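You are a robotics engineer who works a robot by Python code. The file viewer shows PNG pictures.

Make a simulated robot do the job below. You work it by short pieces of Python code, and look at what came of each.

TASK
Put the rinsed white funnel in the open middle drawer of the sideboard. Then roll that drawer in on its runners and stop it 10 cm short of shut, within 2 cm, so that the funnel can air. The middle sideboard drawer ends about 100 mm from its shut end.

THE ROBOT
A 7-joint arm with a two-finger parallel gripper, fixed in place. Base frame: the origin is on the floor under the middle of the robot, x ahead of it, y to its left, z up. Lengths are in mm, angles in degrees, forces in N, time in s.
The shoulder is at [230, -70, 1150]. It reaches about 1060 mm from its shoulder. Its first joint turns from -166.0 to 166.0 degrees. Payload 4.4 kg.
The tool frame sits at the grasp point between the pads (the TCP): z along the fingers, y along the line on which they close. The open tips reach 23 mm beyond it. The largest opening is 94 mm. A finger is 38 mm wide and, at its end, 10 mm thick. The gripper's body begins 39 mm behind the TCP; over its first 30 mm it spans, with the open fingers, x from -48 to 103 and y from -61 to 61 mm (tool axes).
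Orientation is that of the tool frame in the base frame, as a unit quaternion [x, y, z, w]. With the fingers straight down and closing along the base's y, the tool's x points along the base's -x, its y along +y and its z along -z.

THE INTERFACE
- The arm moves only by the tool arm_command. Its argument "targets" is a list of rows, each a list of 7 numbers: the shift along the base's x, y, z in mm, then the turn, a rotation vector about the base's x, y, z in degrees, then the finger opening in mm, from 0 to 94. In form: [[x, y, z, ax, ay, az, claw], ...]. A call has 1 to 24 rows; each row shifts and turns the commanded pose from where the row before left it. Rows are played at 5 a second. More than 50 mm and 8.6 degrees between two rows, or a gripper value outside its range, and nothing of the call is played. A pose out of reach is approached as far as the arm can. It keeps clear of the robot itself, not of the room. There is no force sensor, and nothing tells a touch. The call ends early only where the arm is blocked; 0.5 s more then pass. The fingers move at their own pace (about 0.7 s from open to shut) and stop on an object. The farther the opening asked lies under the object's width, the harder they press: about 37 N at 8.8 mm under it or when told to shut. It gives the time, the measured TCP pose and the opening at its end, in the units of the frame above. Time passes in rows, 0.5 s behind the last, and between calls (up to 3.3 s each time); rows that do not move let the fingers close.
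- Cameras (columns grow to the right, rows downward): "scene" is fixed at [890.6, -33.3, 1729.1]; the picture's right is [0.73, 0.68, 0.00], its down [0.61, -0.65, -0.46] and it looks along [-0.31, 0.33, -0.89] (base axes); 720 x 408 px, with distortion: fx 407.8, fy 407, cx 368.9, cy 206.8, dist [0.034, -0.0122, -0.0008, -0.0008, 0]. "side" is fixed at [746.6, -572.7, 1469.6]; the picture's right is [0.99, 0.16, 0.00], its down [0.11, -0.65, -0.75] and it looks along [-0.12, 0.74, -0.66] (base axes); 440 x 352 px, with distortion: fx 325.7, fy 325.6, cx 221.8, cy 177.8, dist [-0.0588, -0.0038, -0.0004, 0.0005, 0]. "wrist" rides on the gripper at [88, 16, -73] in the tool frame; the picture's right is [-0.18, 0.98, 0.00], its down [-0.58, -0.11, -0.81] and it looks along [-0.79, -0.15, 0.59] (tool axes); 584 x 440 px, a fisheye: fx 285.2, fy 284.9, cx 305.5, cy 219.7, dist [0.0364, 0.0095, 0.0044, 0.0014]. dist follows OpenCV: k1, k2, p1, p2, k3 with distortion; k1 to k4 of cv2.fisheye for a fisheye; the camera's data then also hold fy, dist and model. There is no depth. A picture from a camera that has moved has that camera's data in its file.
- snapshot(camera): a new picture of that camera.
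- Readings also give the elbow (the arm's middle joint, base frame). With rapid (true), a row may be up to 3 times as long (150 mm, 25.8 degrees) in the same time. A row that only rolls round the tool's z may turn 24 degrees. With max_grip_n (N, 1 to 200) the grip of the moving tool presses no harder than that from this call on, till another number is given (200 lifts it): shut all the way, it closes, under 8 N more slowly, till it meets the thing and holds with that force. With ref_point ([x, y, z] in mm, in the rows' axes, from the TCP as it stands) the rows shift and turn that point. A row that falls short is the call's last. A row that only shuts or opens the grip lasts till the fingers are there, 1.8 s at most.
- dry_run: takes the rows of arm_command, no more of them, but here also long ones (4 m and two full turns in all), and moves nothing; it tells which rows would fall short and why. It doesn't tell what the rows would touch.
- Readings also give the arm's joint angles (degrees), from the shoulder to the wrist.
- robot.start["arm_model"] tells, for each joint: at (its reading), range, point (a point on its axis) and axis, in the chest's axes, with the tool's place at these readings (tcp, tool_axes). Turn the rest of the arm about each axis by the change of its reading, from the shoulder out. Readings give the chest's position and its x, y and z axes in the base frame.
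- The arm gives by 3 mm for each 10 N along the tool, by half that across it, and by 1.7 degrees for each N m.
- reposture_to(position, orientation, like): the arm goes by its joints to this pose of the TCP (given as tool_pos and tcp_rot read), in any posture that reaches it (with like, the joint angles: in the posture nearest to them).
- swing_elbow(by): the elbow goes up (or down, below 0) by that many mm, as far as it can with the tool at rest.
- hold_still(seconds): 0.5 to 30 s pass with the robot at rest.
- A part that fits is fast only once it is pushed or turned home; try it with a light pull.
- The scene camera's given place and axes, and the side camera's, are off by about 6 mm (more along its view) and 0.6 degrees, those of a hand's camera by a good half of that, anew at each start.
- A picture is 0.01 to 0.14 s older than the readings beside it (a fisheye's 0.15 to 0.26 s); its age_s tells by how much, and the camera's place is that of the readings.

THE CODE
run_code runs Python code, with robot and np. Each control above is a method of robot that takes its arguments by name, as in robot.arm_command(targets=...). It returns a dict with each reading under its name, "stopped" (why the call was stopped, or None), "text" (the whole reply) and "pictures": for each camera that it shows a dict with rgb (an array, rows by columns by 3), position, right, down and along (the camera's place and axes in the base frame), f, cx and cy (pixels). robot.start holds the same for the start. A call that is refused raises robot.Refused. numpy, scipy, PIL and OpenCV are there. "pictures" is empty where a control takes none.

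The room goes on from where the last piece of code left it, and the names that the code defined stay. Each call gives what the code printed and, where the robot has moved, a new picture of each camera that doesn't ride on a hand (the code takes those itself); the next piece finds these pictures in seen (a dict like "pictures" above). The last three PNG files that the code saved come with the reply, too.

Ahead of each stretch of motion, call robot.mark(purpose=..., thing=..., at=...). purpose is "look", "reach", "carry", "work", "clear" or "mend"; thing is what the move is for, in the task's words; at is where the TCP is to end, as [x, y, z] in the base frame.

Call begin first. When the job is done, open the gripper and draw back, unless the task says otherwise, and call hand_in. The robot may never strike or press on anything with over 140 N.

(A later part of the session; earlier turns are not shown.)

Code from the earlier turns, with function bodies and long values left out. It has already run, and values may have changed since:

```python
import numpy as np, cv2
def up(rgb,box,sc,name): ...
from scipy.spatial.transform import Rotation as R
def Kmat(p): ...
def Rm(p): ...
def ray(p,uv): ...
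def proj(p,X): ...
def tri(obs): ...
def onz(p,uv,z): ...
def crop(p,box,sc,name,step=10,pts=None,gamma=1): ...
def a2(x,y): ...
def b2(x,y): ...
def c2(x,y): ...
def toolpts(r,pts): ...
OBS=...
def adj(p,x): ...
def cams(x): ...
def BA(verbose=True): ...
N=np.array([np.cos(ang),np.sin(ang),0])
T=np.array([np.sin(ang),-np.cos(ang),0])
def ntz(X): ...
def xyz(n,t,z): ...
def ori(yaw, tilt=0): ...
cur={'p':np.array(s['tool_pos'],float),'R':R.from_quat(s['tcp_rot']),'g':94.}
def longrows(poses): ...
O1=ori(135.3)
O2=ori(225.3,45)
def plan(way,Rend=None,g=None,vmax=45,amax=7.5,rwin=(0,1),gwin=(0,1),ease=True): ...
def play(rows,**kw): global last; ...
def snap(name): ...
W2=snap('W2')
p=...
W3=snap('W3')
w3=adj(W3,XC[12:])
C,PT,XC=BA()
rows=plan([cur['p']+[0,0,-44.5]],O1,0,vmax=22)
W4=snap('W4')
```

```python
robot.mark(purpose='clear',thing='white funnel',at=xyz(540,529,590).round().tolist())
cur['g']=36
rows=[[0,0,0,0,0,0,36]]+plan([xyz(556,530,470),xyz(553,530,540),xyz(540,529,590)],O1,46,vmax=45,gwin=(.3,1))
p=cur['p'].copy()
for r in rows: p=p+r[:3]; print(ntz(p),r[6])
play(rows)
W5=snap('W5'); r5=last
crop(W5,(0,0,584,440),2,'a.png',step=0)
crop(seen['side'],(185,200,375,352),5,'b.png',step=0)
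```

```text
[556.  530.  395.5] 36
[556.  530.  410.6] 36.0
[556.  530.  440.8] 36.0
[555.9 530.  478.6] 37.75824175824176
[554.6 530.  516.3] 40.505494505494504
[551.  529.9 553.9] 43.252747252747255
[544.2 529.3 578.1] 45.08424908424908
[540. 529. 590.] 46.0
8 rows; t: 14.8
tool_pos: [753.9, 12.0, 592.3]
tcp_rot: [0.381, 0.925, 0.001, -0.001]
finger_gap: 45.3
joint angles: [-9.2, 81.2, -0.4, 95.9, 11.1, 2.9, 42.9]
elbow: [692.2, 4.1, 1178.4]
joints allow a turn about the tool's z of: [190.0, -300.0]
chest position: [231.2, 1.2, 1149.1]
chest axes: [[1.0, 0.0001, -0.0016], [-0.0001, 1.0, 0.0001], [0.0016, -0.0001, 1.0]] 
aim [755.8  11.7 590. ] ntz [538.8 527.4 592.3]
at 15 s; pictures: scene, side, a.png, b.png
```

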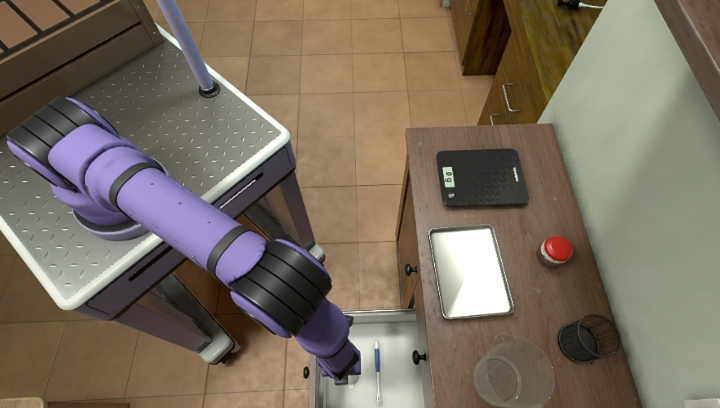

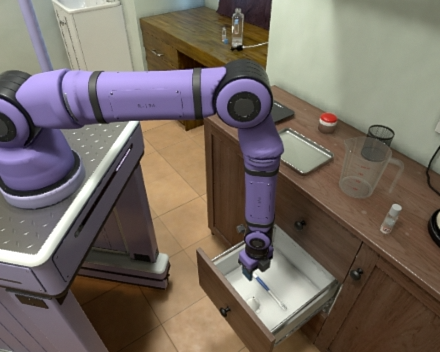

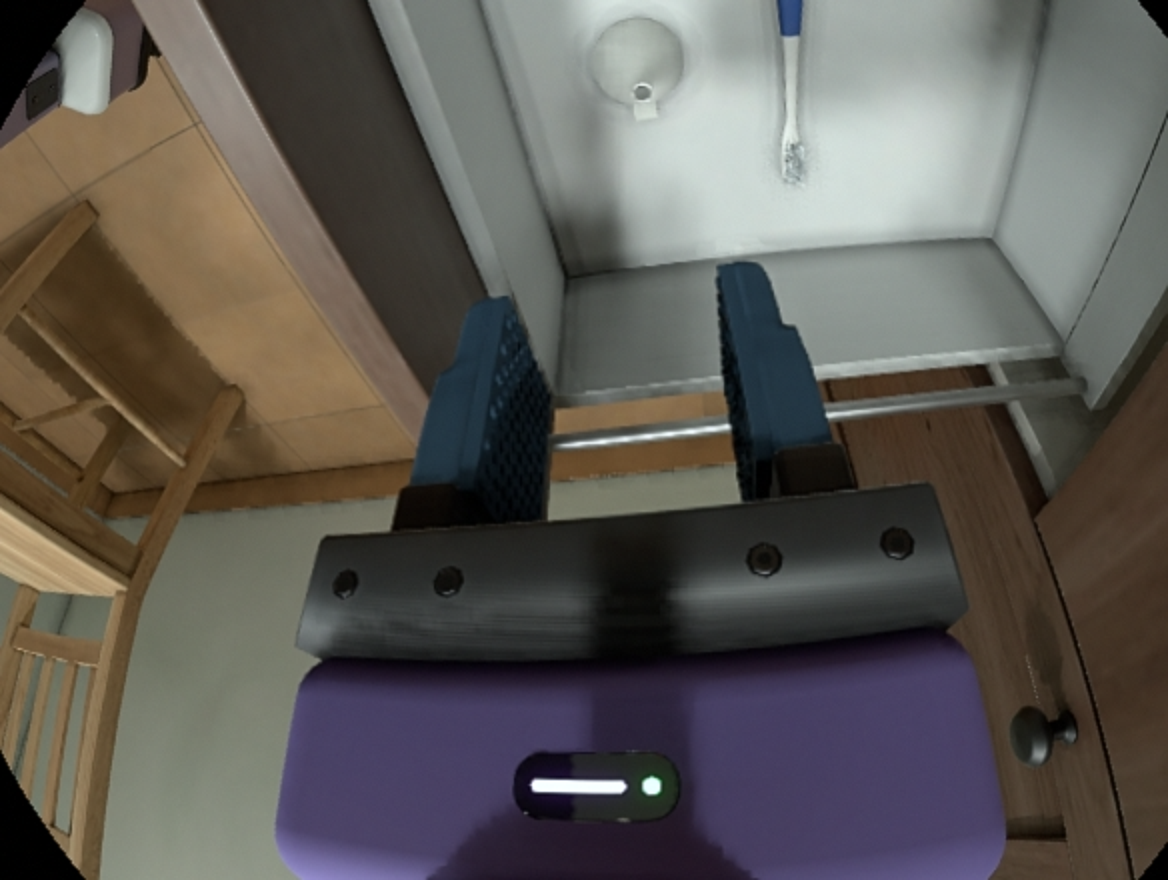

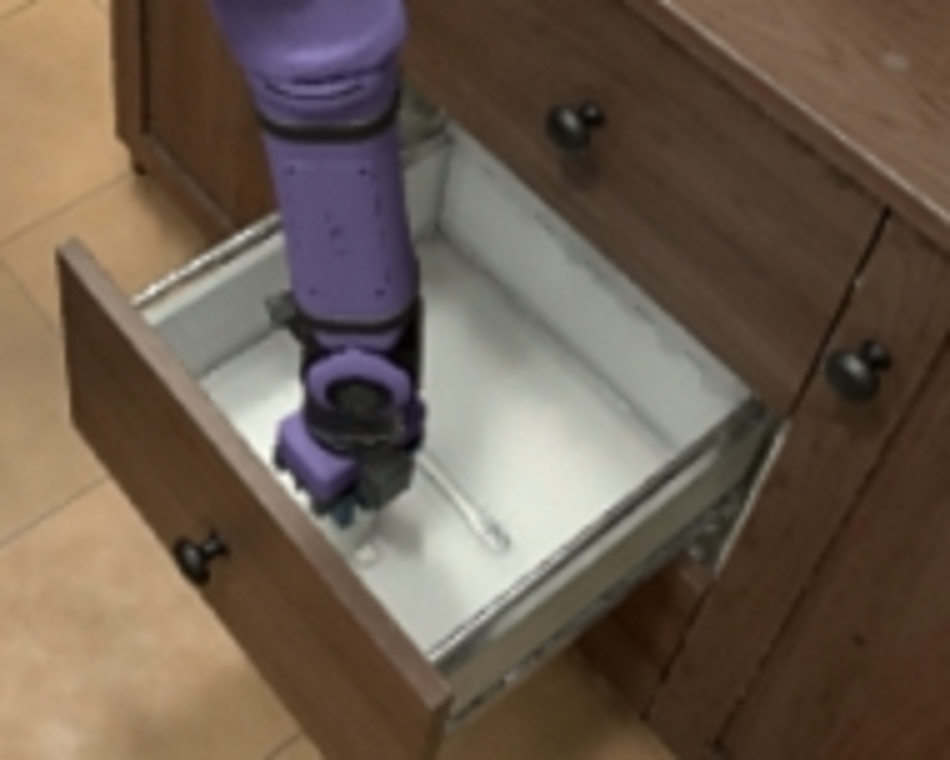

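```python
OBS['kdoor2']['W5']=(515.5,367.5); OBS['cBR']['W5']=(495.5,118.5); OBS['blue2']['W5']=(395.3,17.3)
C,PT,XC=BA()
for k in ('kdoor','ktop','kmid','kdoor2','fo','fo2'): print(k,ntz(PT[k]))
def box(x,y,z,n=6): return np.array([[a,b,c] for a in np.linspace(*x,n) for b in np.linspace(*y,n) for c in np.linspace(*z,n)])
HAND=np.r_[box((-19,19),(-42,42),(-39,23)),box((-48,40),(-61,61),(-110,-39)),box((40,125),(-10,45),(-120,-39)),box((-50,50),(-50,50),(-230,-110))]
def clear(rows,lo,hi):
    p,Q=cur['p'].copy(),cur['R']
    for r in rows:
        m=1e9
        for k in range(4):
            p=p+np.array(r[:3])/4; Q=R.from_rotvec(np.radians(r[3:6])/4)*Q
            X=p+Q.apply(HAND); Y=np.c_[X@N,X@T,X[:,2]]
            m=min(m,np.linalg.norm(np.maximum(0,np.maximum(lo-Y,Y-hi)),axis=1).min())
        print(ntz(p),round(m,1))
rows=plan([xyz(470,527,605),xyz(385,526,580),xyz(358,525.5,515),xyz(372,525.5,468)],O2,60,rwin=(0,.95),amax=8.3)
clear(rows,np.array([449,330,310]),np.array([467,720,538]))
print(robot.dry_run(targets=rows+[[*(xyz(415,525.5,427)-xyz(372,525.5,468)),0,0,0,60],[*(200*N),0,0,0,30]])['text'])
```

```text
[[ 0.42 -1.67  5.03 -0.19 -0.11 -0.05]
 [ 0.26  1.37  0.26  0.03 -0.24 -0.02]
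 [-2.57  0.24 -3.86  0.03  0.05  0.04]] 29.50124805738211
FL [469.7 577.7 798. ] {'S': [0.3, -0.2], 'D': [0.1, -0.3], 'W0': [-0.3, -0.2]}
BL [762.6 876.6 791.4] {'S': [-0.2, 0.3], 'D': [0.0, 0.4], 'W0': [1.0, 0.3]}
kdoor [724.1 305.2 657. ] {'S': [0.0, 0.1], 'D': [-0.1, -0.2], 'W0': [-0.0, -0.1]}
ktop [883.3 145.2 659.3] {'S': [-0.0, 0.1], 'D': [-0.1, 0.0], 'W0': [0.1, 0.1]}
kmid [671.5 -67.4 423.6] {'S': [0.1, -0.1], 'D': [-0.1, 0.1], 'W0': [-0.0, 0.1]}
kdoor2 [1043.2  -15.3  656.9] {'D': [-0.1, 0.2], 'W0': [-0.3, 0.2], 'W5': [0.1, -0.0]}
fo [551.1  87.6 536.8] {'S': [-0.1, 0.2], 'D': [0.1, -0.3], 'W0': [-0.2, -0.0], 'W1': [0.1, -0.1]}
fi [562.8  99.6 535. ] {'S': [0.2, 0.0], 'D': [0.4, 0.4], 'W1': [-0.4, -0.1]}
tip [848.7 353.7 859.1] {'S': [-0.6, -0.1], 'W1': [0.1, 0.0]}
tab [872.5 332.2 802.4] {'S': [0.2, -0.0], 'D': [0.4, 0.2], 'W0': [1.6, -0.2], 'W1': [-0.2, 0.1]}
blue1 [771.9 132.5 343.3] {'S': [-0.1, -0.1], 'D': [0.2, 0.1]}
blue2 [821.4  83.8 345.1] {'S': [-0.0, -0.2], 'D': [0.1, -0.2], 'W0': [-0.4, 0.2], 'W3': [-0.4, -0.1], 'W5': [2.0, 0.1]}
head [887.5  18.  342.9] {'S': [0.1, 0.2], 'D': [-0.1, -0.2], 'W0': [-0.1, -0.2]}
lcd [700.5 480.3 819.4] {'S': [0.2, -0.2], 'D': [-0.1, 0.1], 'W0': [-0.2, 0.0]}
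fi2 [ 836.9 -175.7  531.9] {'D': [-0.3, -0.0], 'W1': [0.2, 0.1]}
fo2 [ 827.4 -185.9  535. ] {'D': [0.3, 0.0], 'W1': [-0.2, -0.1]}
cBR [1039.1   90.1  340.3] {'W0': [0.2, 0.1], 'W3': [-1.0, 0.3], 'W5': [1.2, -0.7]}
kdoor [726.3 300.  657. ]
ktop [724.5 525.7 659.3]
kmid [424.4 524.7 423.6]
kdoor2 [722.9 752.2 656.9]
fo [449.9 330.1 536.8]
fo2 [449.9 718.9 535. ]
[532.1 528.7 593.3] 38.5
[515.8 528.2 598.7] 34.8
[494.8 527.6 603.2] 34.7
[473.4 527.1 605. ] 36.2
[452.  526.7 603.7] 37.9
[430.9 526.5 599.6] 37.8
[410.4 526.3 593.3] 36.1
[391.  526.1 584.2] 36.2
[375.9 525.8 569.2] 38.1
[366.  525.7 550.2] 37.8
[359.7 525.5 529.7] 42.3
[358.3 525.5 508.4] 50.8
[363.  525.5 487.4] 54.7
[368.6 525.5 474.3] 50.7
[372.  525.5 468. ] 47.3
every row is in reach
at 15 s; pictures: scene, side
```

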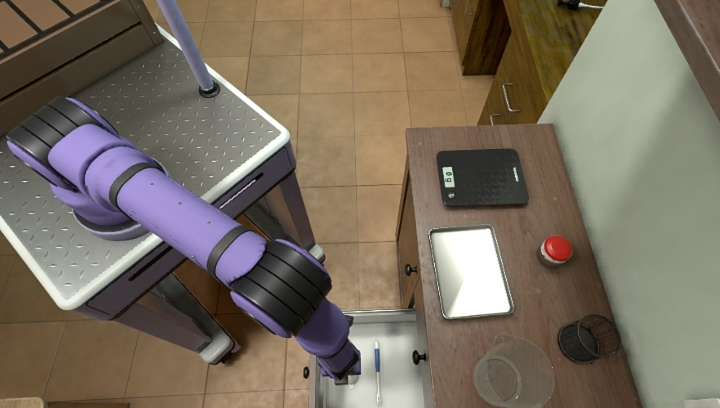

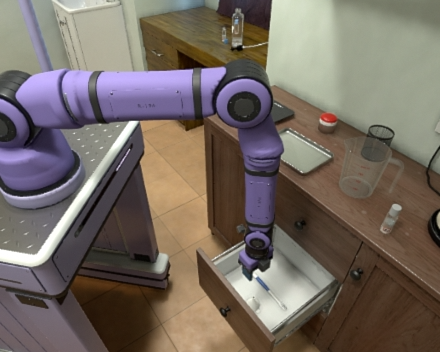

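```python
robot.mark(purpose='reach',thing='knob of the middle drawer',at=xyz(415,525,427).round().tolist())
play(rows)
W6=snap('W6'); r6=last
w6=adj(W6,XC[12:])
crop(W6,(0,0,584,440),2,'a.png',step=0,pts=proj(w6,[PT['kmid'],PT['fo'],PT['fo2']]),gamma=.7)
```

```text
15 rows; t: 18.6
tool_pos: [631.2, -106.9, 471.6]
tcp_rot: [-0.354, 0.852, 0.149, 0.355]
finger_gap: 61.3
joint angles: [-1.7, 107.2, -17.1, 96.8, -40.3, -74.6, -3.4]
elbow: [663.2, -70.7, 974.9]
joints allow a turn about the tool's z of: [240.0, -190.0]
chest position: [231.0, 0.9, 1149.2]
chest axes: [[1.0, 0.0, -0.0014], [0.0, 1.0, 0.0003], [0.0014, -0.0003, 1.0]] 
aim [ 635.2 -105.2  468. ] ntz [368.  523.8 471.6]
at 19 s; pictures: scene, side, a.png
```

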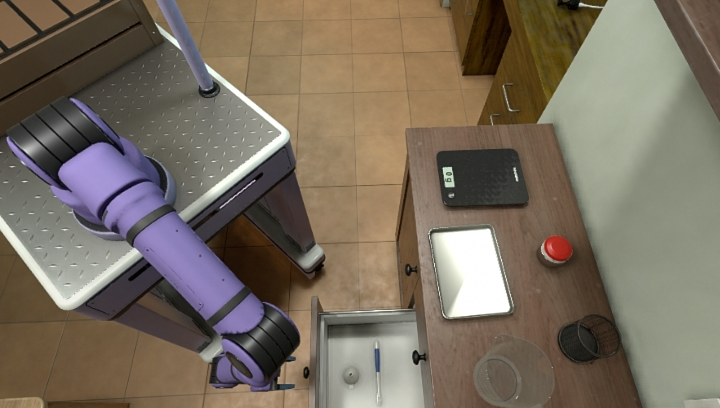

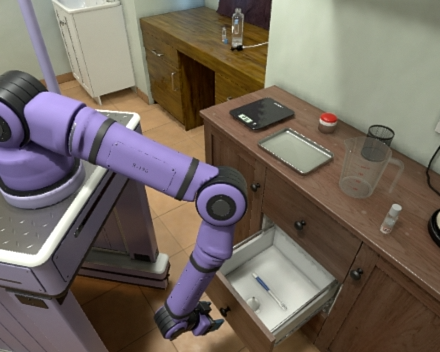

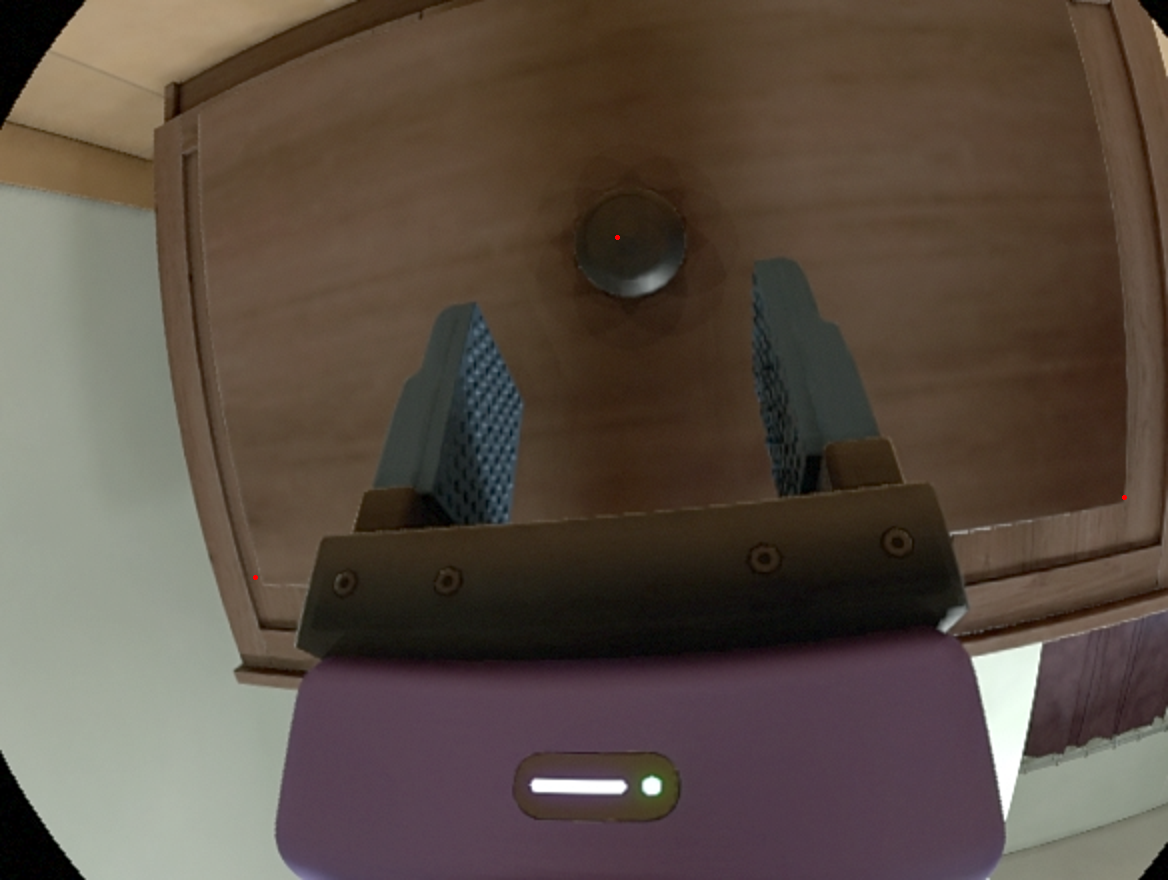

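```python
def onn(p,uv,n):
    o,d=ray(p,uv);return o+d*(n-o@N)/(d@N)
for n in (422,425,428):
    a,b,c,d=[onn(w6,uv,n) for uv in [(287.3,121.5),(342.7,119.5),(315,93),(315,148.3)]]
    print(n,ntz((a+b)/2),ntz((c+d)/2),np.linalg.norm(a-b),np.linalg.norm(c-d))
for uv in [c2(260,584),c2(1126,501),c2(198,113)]:
    print(ntz(onn(w6,uv,450)))
print(ntz(w6['position']))
crop(W6,(270,75,360,165),10,'a.png',gamma=.6)
sd=robot.snapshot(camera='side')['pictures']['side']; sc=robot.snapshot(camera='scene')['pictures']['scene']
tp=toolpts(r6,[[a,b,23] for a in(19,-19) for b in (30.6,-30.6,40.6,-40.6)])
crop(sd,(170,280,250,350),12,'b.png',pts=proj(C['D'],tp),gamma=.6)
crop(sc,(260,340,370,408),9,'c.png',pts=proj(C['S'],tp),gamma=.6)
```

```text
422 [422.  520.9 425.8] [422.  520.8 425.9] 33.19666212413664 33.90083947031444
425 [425.  521.2 425.2] [425.  521.  425.3] 33.781773891639304 34.498362800465074
428 [428.  521.4 424.7] [428.  521.2 424.7] 34.366885659141964 35.09588613061573
[450.  717.  538.7]
[450.  329.  538.5]
[450.  714.8 309.7]
[251.8 508.6 459. ]
at 19 s; pictures: a.png, b.png, c.png
```

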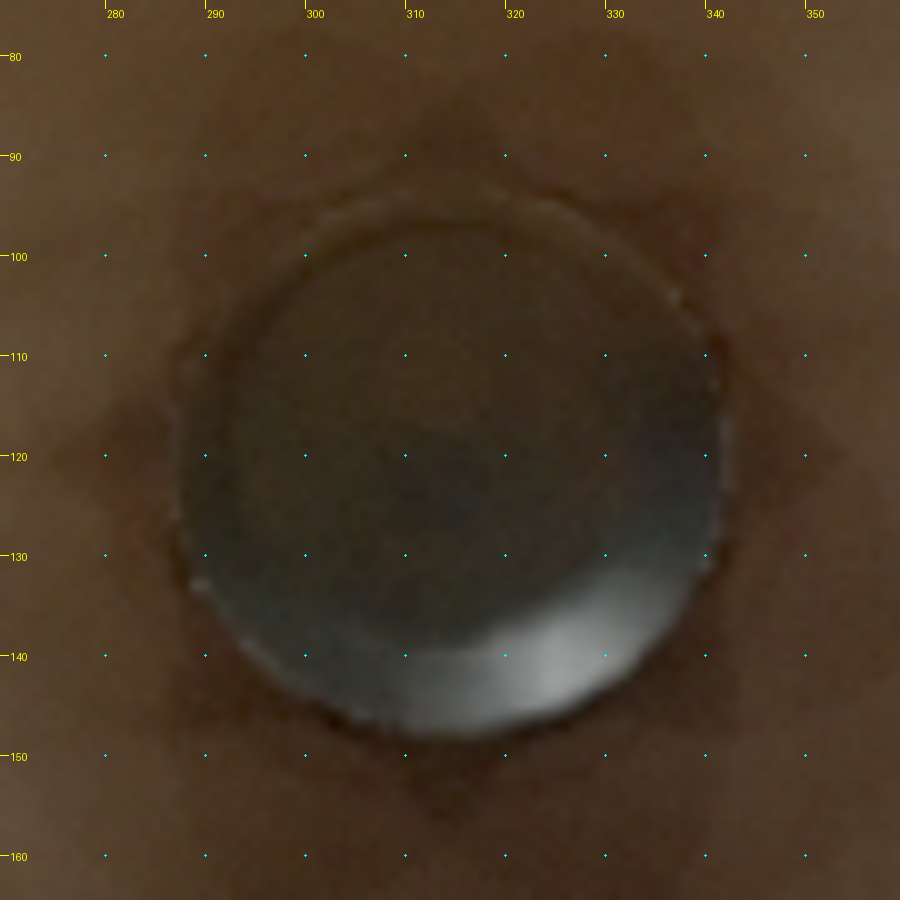

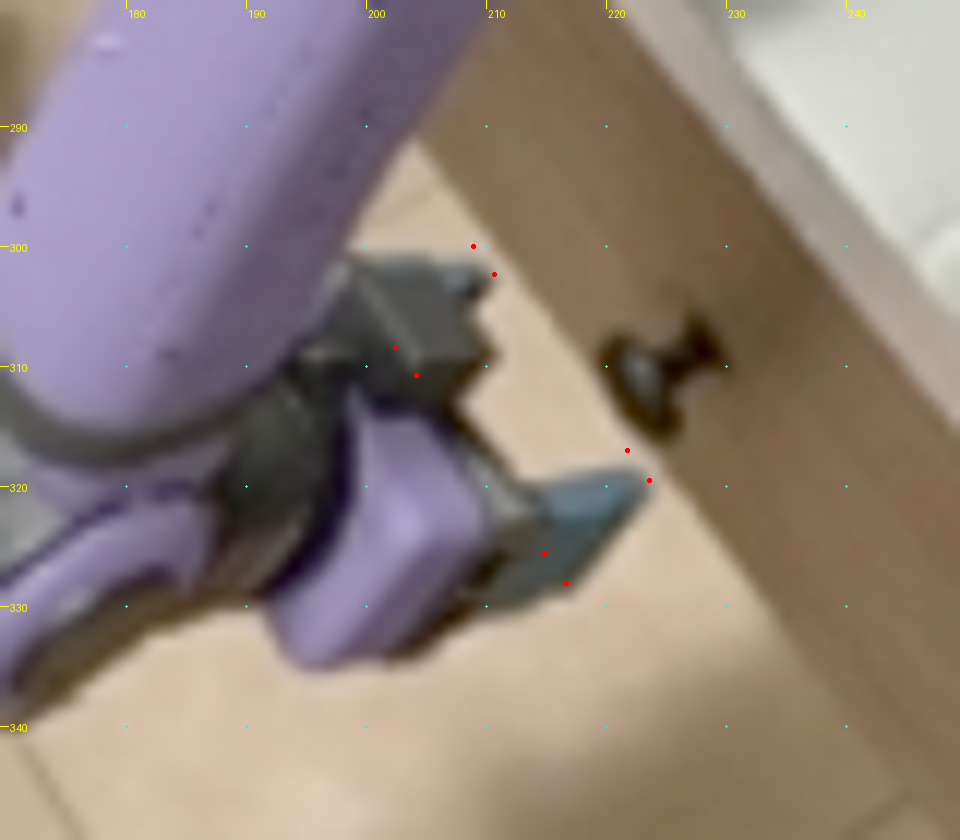

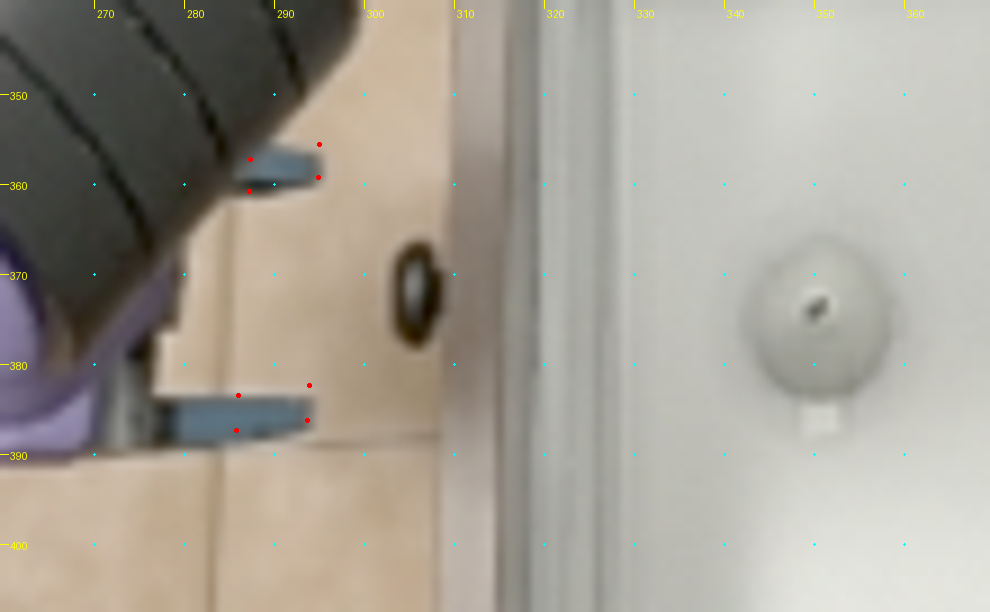

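```python
rows=plan([xyz(417.5,523,425)],O2,48,vmax=25)+[[0,0,0,0,0,0,48],[0,0,0,0,0,0,0]]
play(rows,max_grip_n=25)
W7=snap('W7'); r7=last
crop(W7,(0,0,584,440),2,'a.png',step=0,gamma=.7)
sd=robot.snapshot(camera='side')['pictures']['side']; sc=robot.snapshot(camera='scene')['pictures']['scene']
crop(sd,(170,235,290,350),8,'b.png',gamma=.6)
crop(sc,(260,290,430,408),6,'c.png',gamma=.6)
```

```text
6 rows; t: 20.9
tool_pos: [663.4, -71.5, 424.7]
tcp_rot: [-0.356, 0.853, 0.148, 0.352]
finger_gap: 34.5
joint angles: [-3.8, 110.8, -14.5, 87.2, -38.3, -67.9, -0.5]
elbow: [650.5, -51.5, 945.3]
joints allow a turn about the tool's z of: [230.0, -190.0]
chest position: [231.1, 1.1, 1149.2]
chest axes: [[1.0, 0.0001, -0.0014], [0.0, 1.0, 0.0002], [0.0014, -0.0002, 1.0]] 
aim [665.4 -71.1 425. ] ntz [415.8 521.8 424.7]
at 21 s; pictures: scene, side, a.png, b.png, c.png
```

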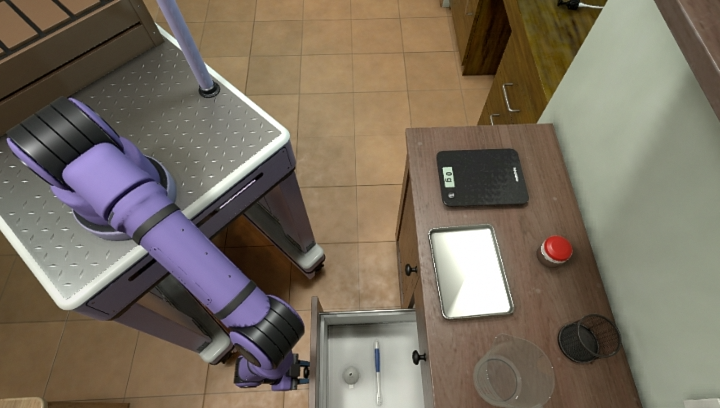

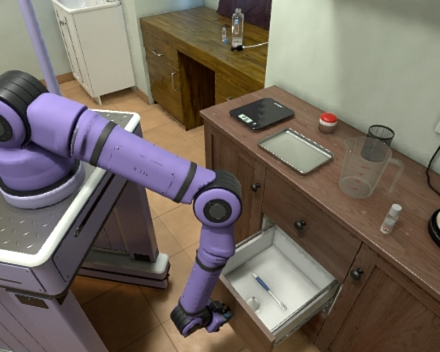

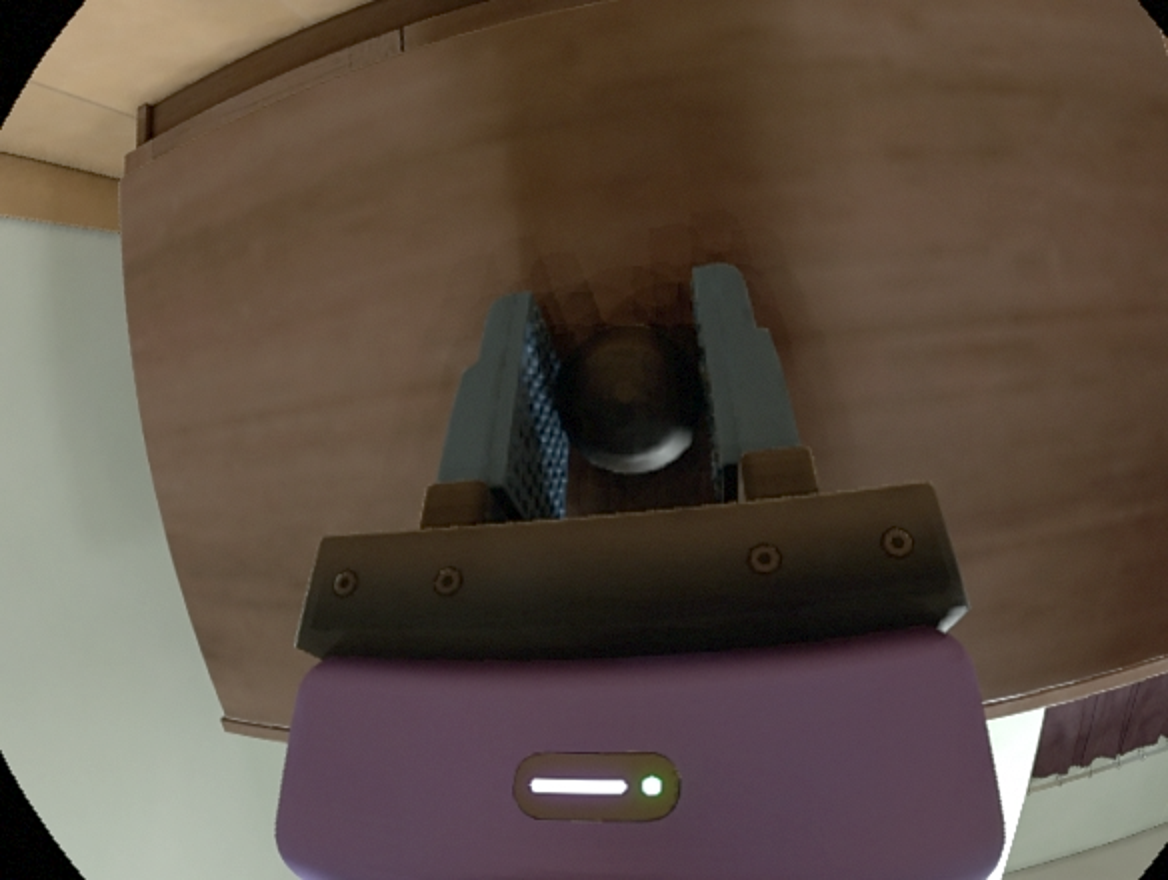

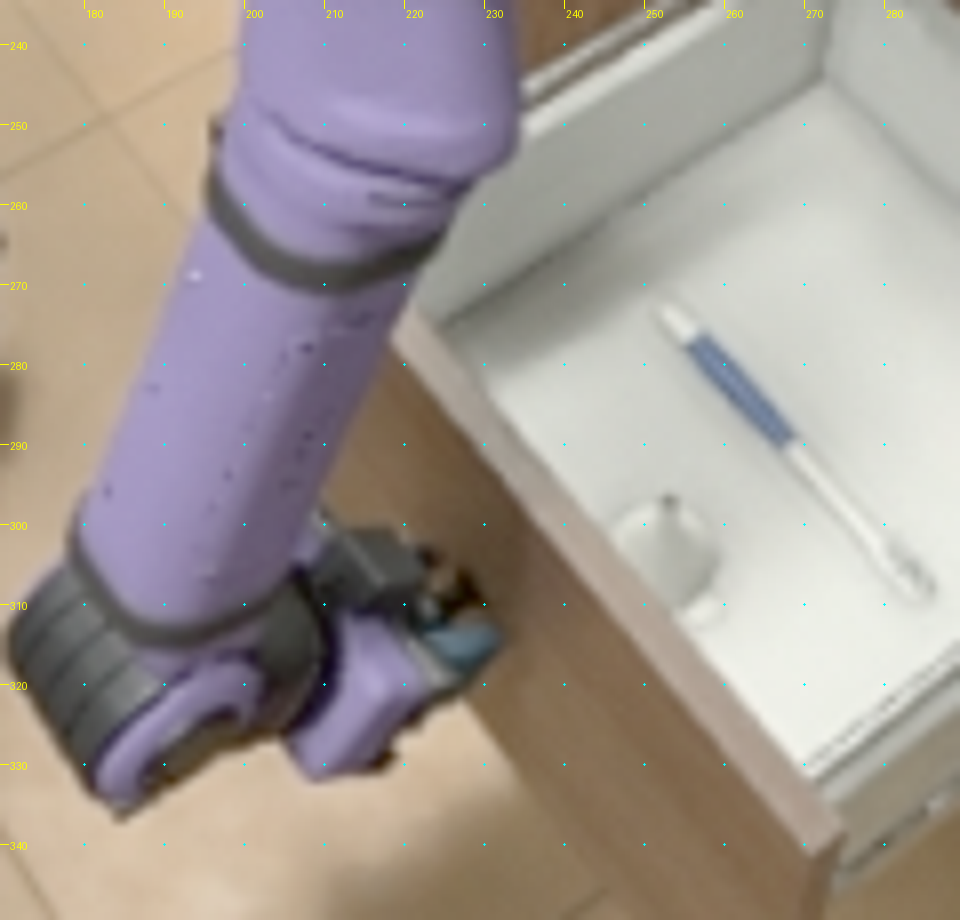

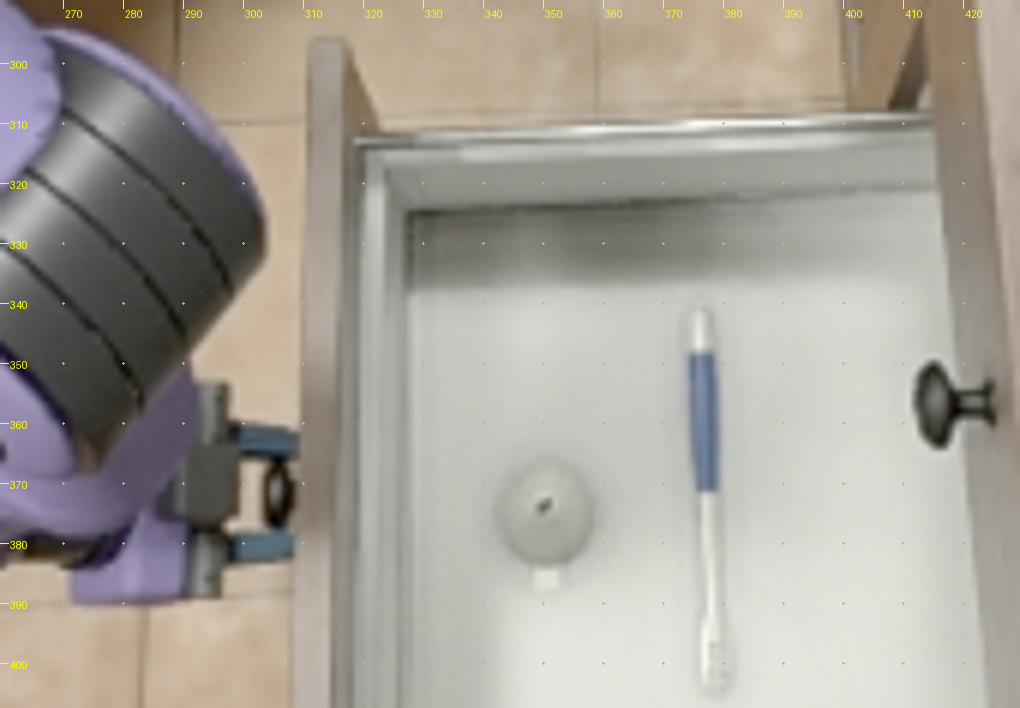

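```python
cur['g']=0
robot.mark(purpose='work',thing='middle drawer',at=xyz(616,522,425).round().tolist())
rows=plan([cur['p']+200.5*N],O2,0,vmax=19)
play(rows)
W8=snap('W8'); r8=last
crop(W8,(0,0,584,440),2,'a.png',step=0,gamma=.7)
sd=robot.snapshot(camera='side')['pictures']['side']; sc=robot.snapshot(camera='scene')['pictures']['scene']
sh=np.array([PT[k]+200.3*N for k in ('fo','fi','fo2','fi2','kmid')])
crop(sd,(210,190,370,340),6,'b.png',gamma=.6,pts=proj(C['D'],sh))
crop(sc,(320,270,450,408),7,'c.png',gamma=.6,pts=proj(C['S'],sh))
```

```text
13 rows; t: 23.8
tool_pos: [803.8, 67.8, 426.3]
tcp_rot: [-0.353, 0.854, 0.151, 0.351]
finger_gap: 34.5
joint angles: [-12.1, 108.6, -7.4, 69.6, -37.5, -47.5, 9.9]
elbow: [650.2, 13.8, 961.7]
joints allow a turn about the tool's z of: [210.0, -210.0]
chest position: [230.9, 1.2, 1149.2]
chest axes: [[1.0, 0.0, -0.0013], [0.0, 1.0, 0.0001], [0.0013, -0.0001, 1.0]] 
aim [806.4  71.4 425. ] ntz [613.6 523.7 426.3]
at 24 s; pictures: scene, side, a.png, b.png, c.png
```

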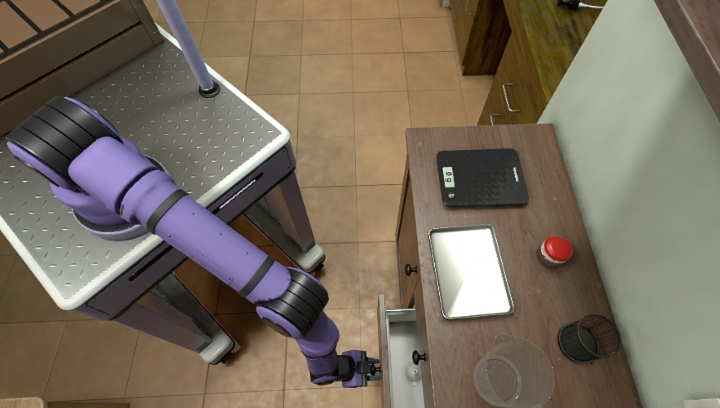

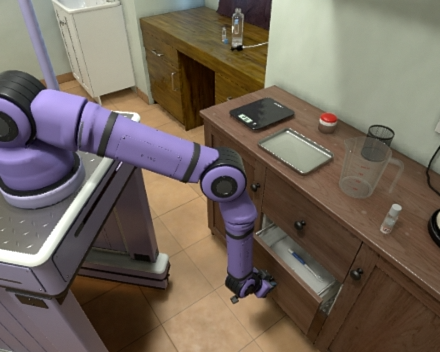

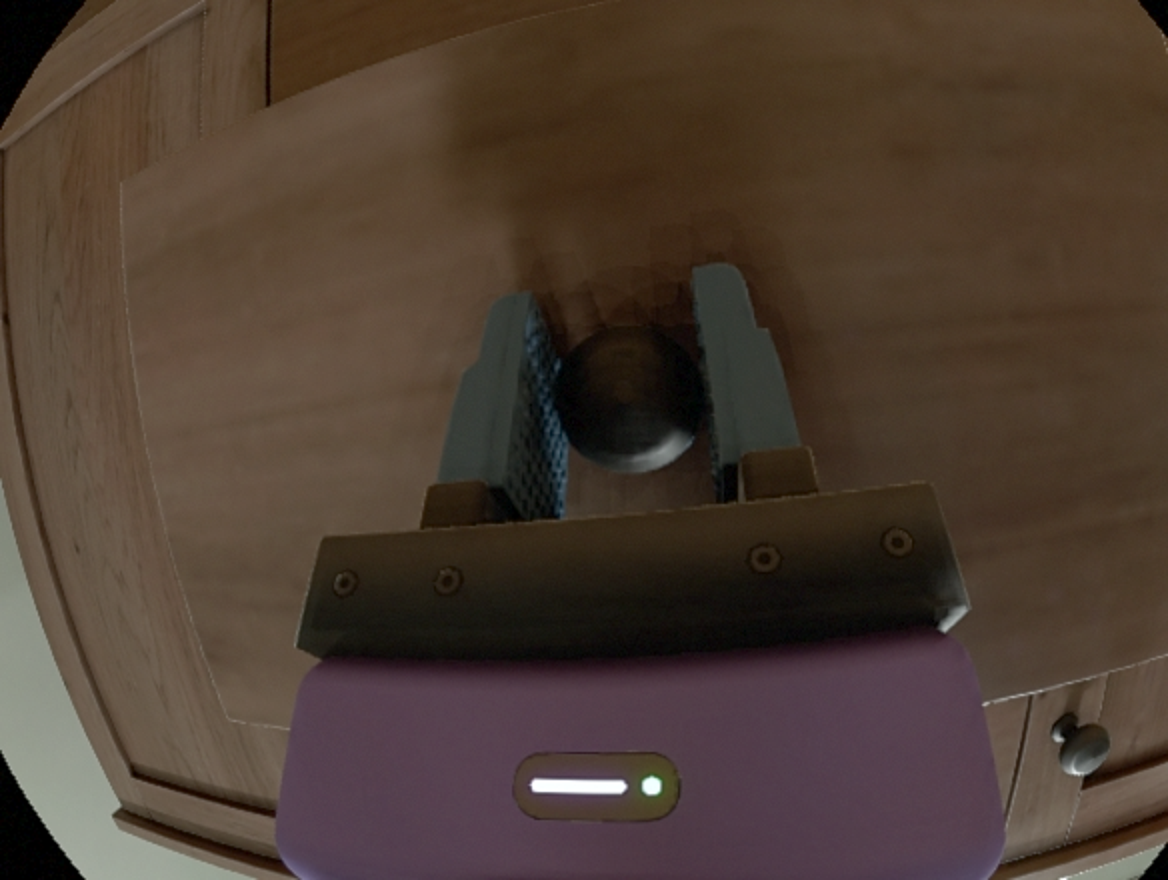

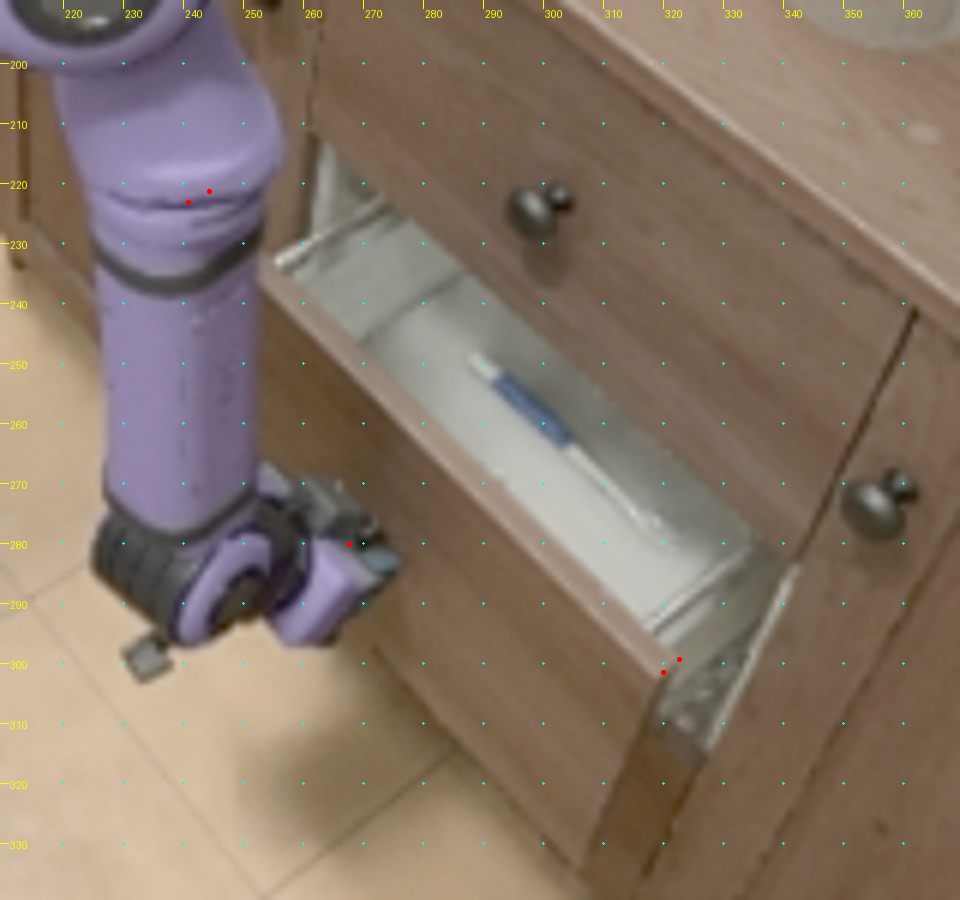

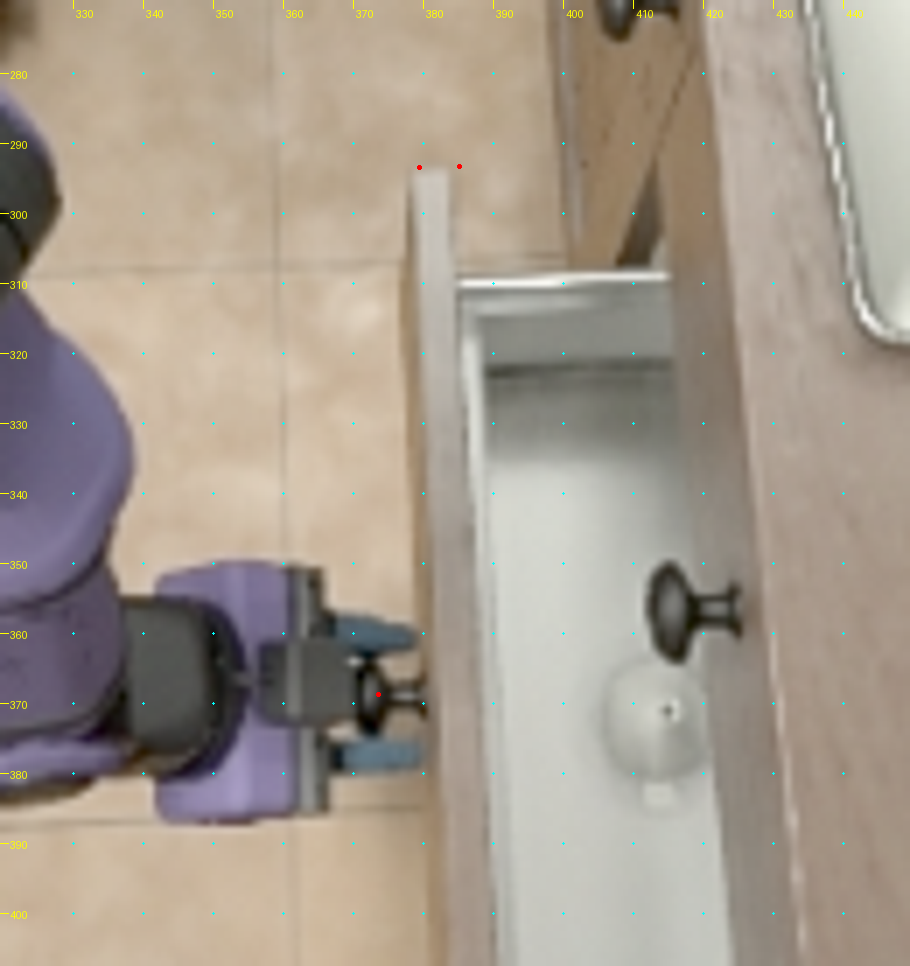

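```python
robot.mark(purpose='clear',thing='knob of the middle drawer',at=xyz(500,523,540).round().tolist())
cur['g']=60
rows=[[0,0,0,0,0,0,60]]+plan([xyz(500,523,540)],O2,94,vmax=45,gwin=(.2,1))
play(rows,max_grip_n=200)
sd=robot.snapshot(camera='side')['pictures']['side']; sc=robot.snapshot(camera='scene')['pictures']['scene']
W9=snap('W9')
crop(sd,(210,190,370,340),6,'b.png',gamma=.6,pts=proj(C['D'],sh))
crop(sc,(320,270,450,408),7,'c.png',gamma=.6,pts=proj(C['S'],sh))
crop(W9,(0,0,584,440),2,'a.png',step=0,gamma=.7,pts=proj(adj(W9,XC[12:]),np.r_[sh,[PT['ktop']]]))
```

```text
7 rows; t: 25.9
tool_pos: [722.5, -15.5, 541.5]
tcp_rot: [-0.355, 0.853, 0.146, 0.354]
finger_gap: 93.9
joint angles: [-8.6, 94.9, -11.9, 100.4, -37.2, -64.4, 0.2]
elbow: [686.4, -8.2, 1069.1]
joints allow a turn about the tool's z of: [260.0, -220.0]
chest position: [231.1, 1.1, 1149.2]
chest axes: [[1.0, 0.0, -0.0015], [0.0, 1.0, 0.0002], [0.0015, -0.0002, 1.0]] 
aim [723.4 -12.5 540. ] ntz [497.2 524.5 541.5]
at 26 s; pictures: scene, side, b.png, c.png, a.png
```

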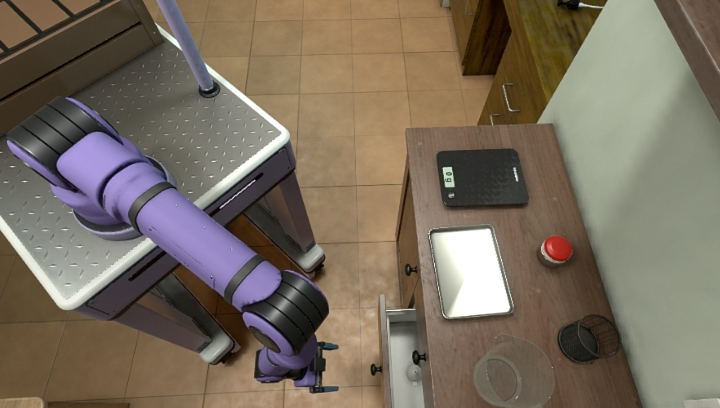

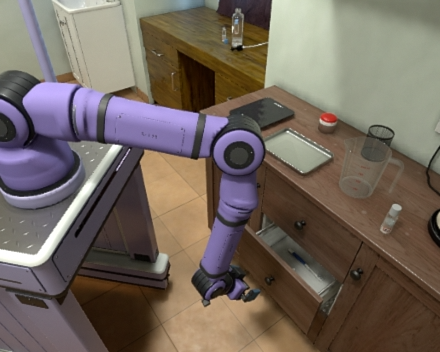

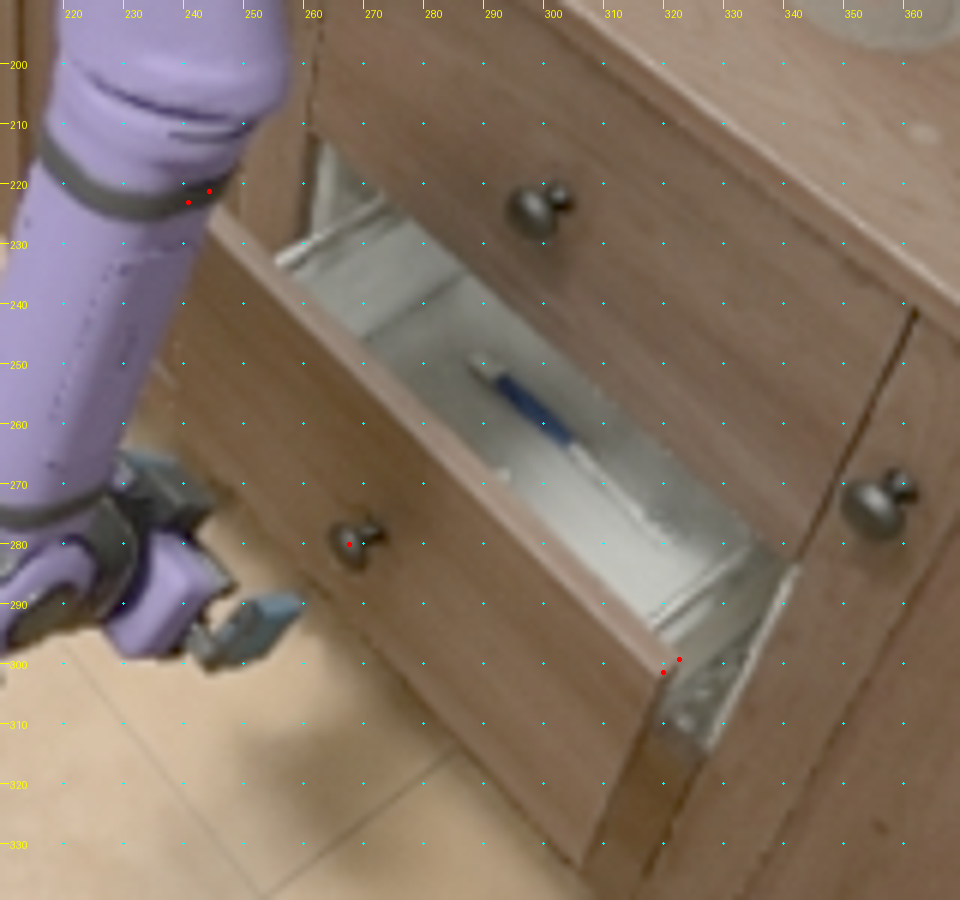

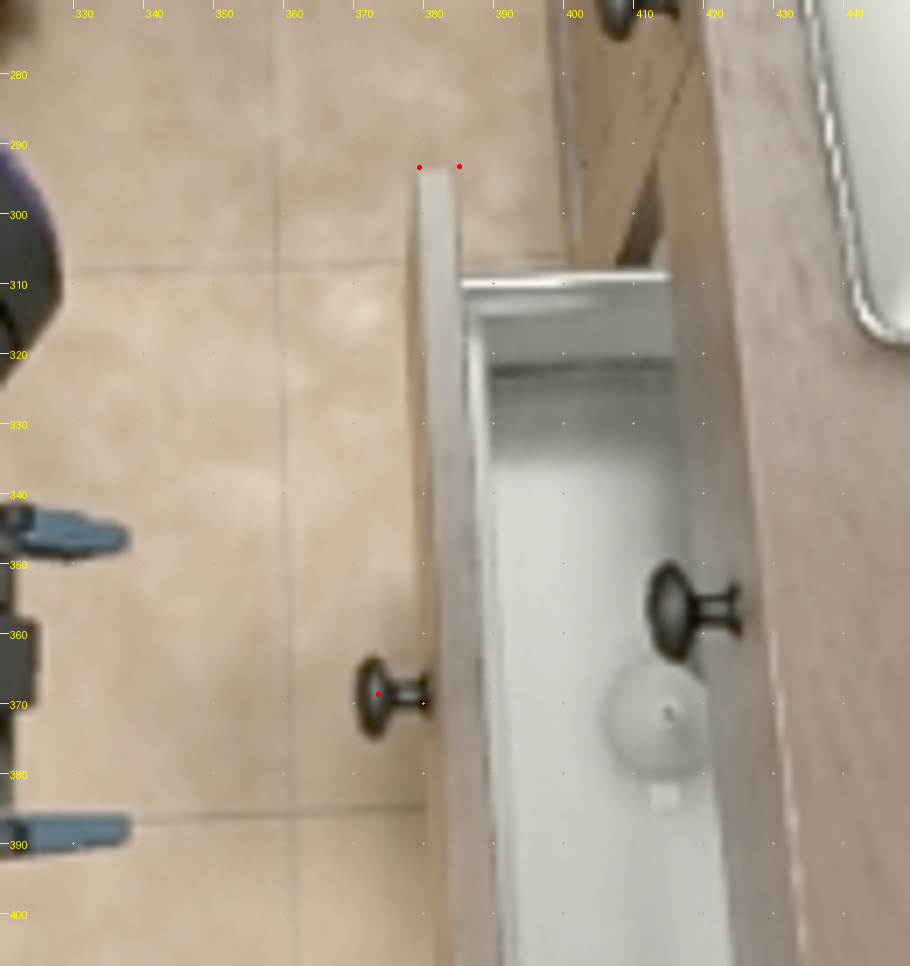

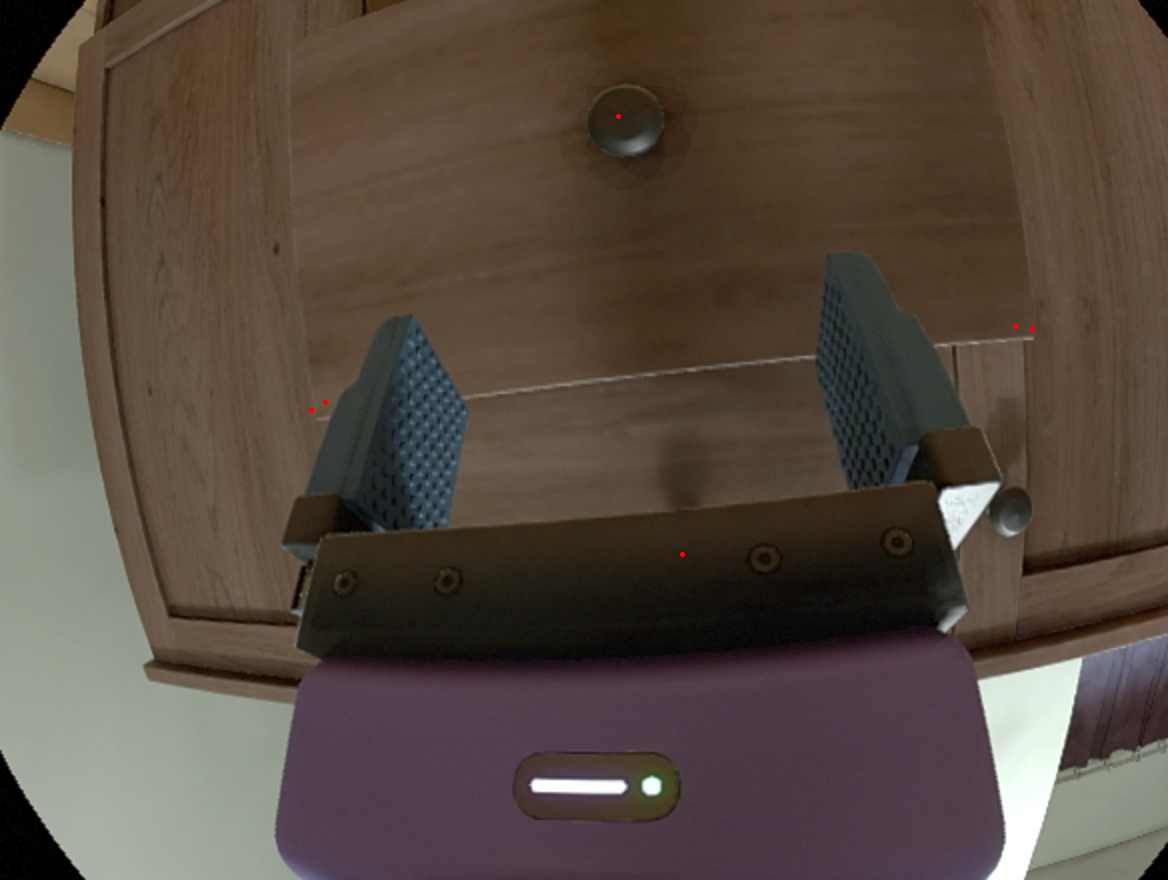

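```python
k,res=tri([(C['S'],(373.0,369.2)),(C['D'],(267.8,280.2))])
print(ntz(k),res,'out by',round((PT['ktop']-k)@N,1))
```

```text
[622.8 526.3 428.2] [0.2, 0.2] out by 101.7
at 26 s; pictures: none, as the robot has not moved
```

Request:
hand_in()

```text
Handed in.
```

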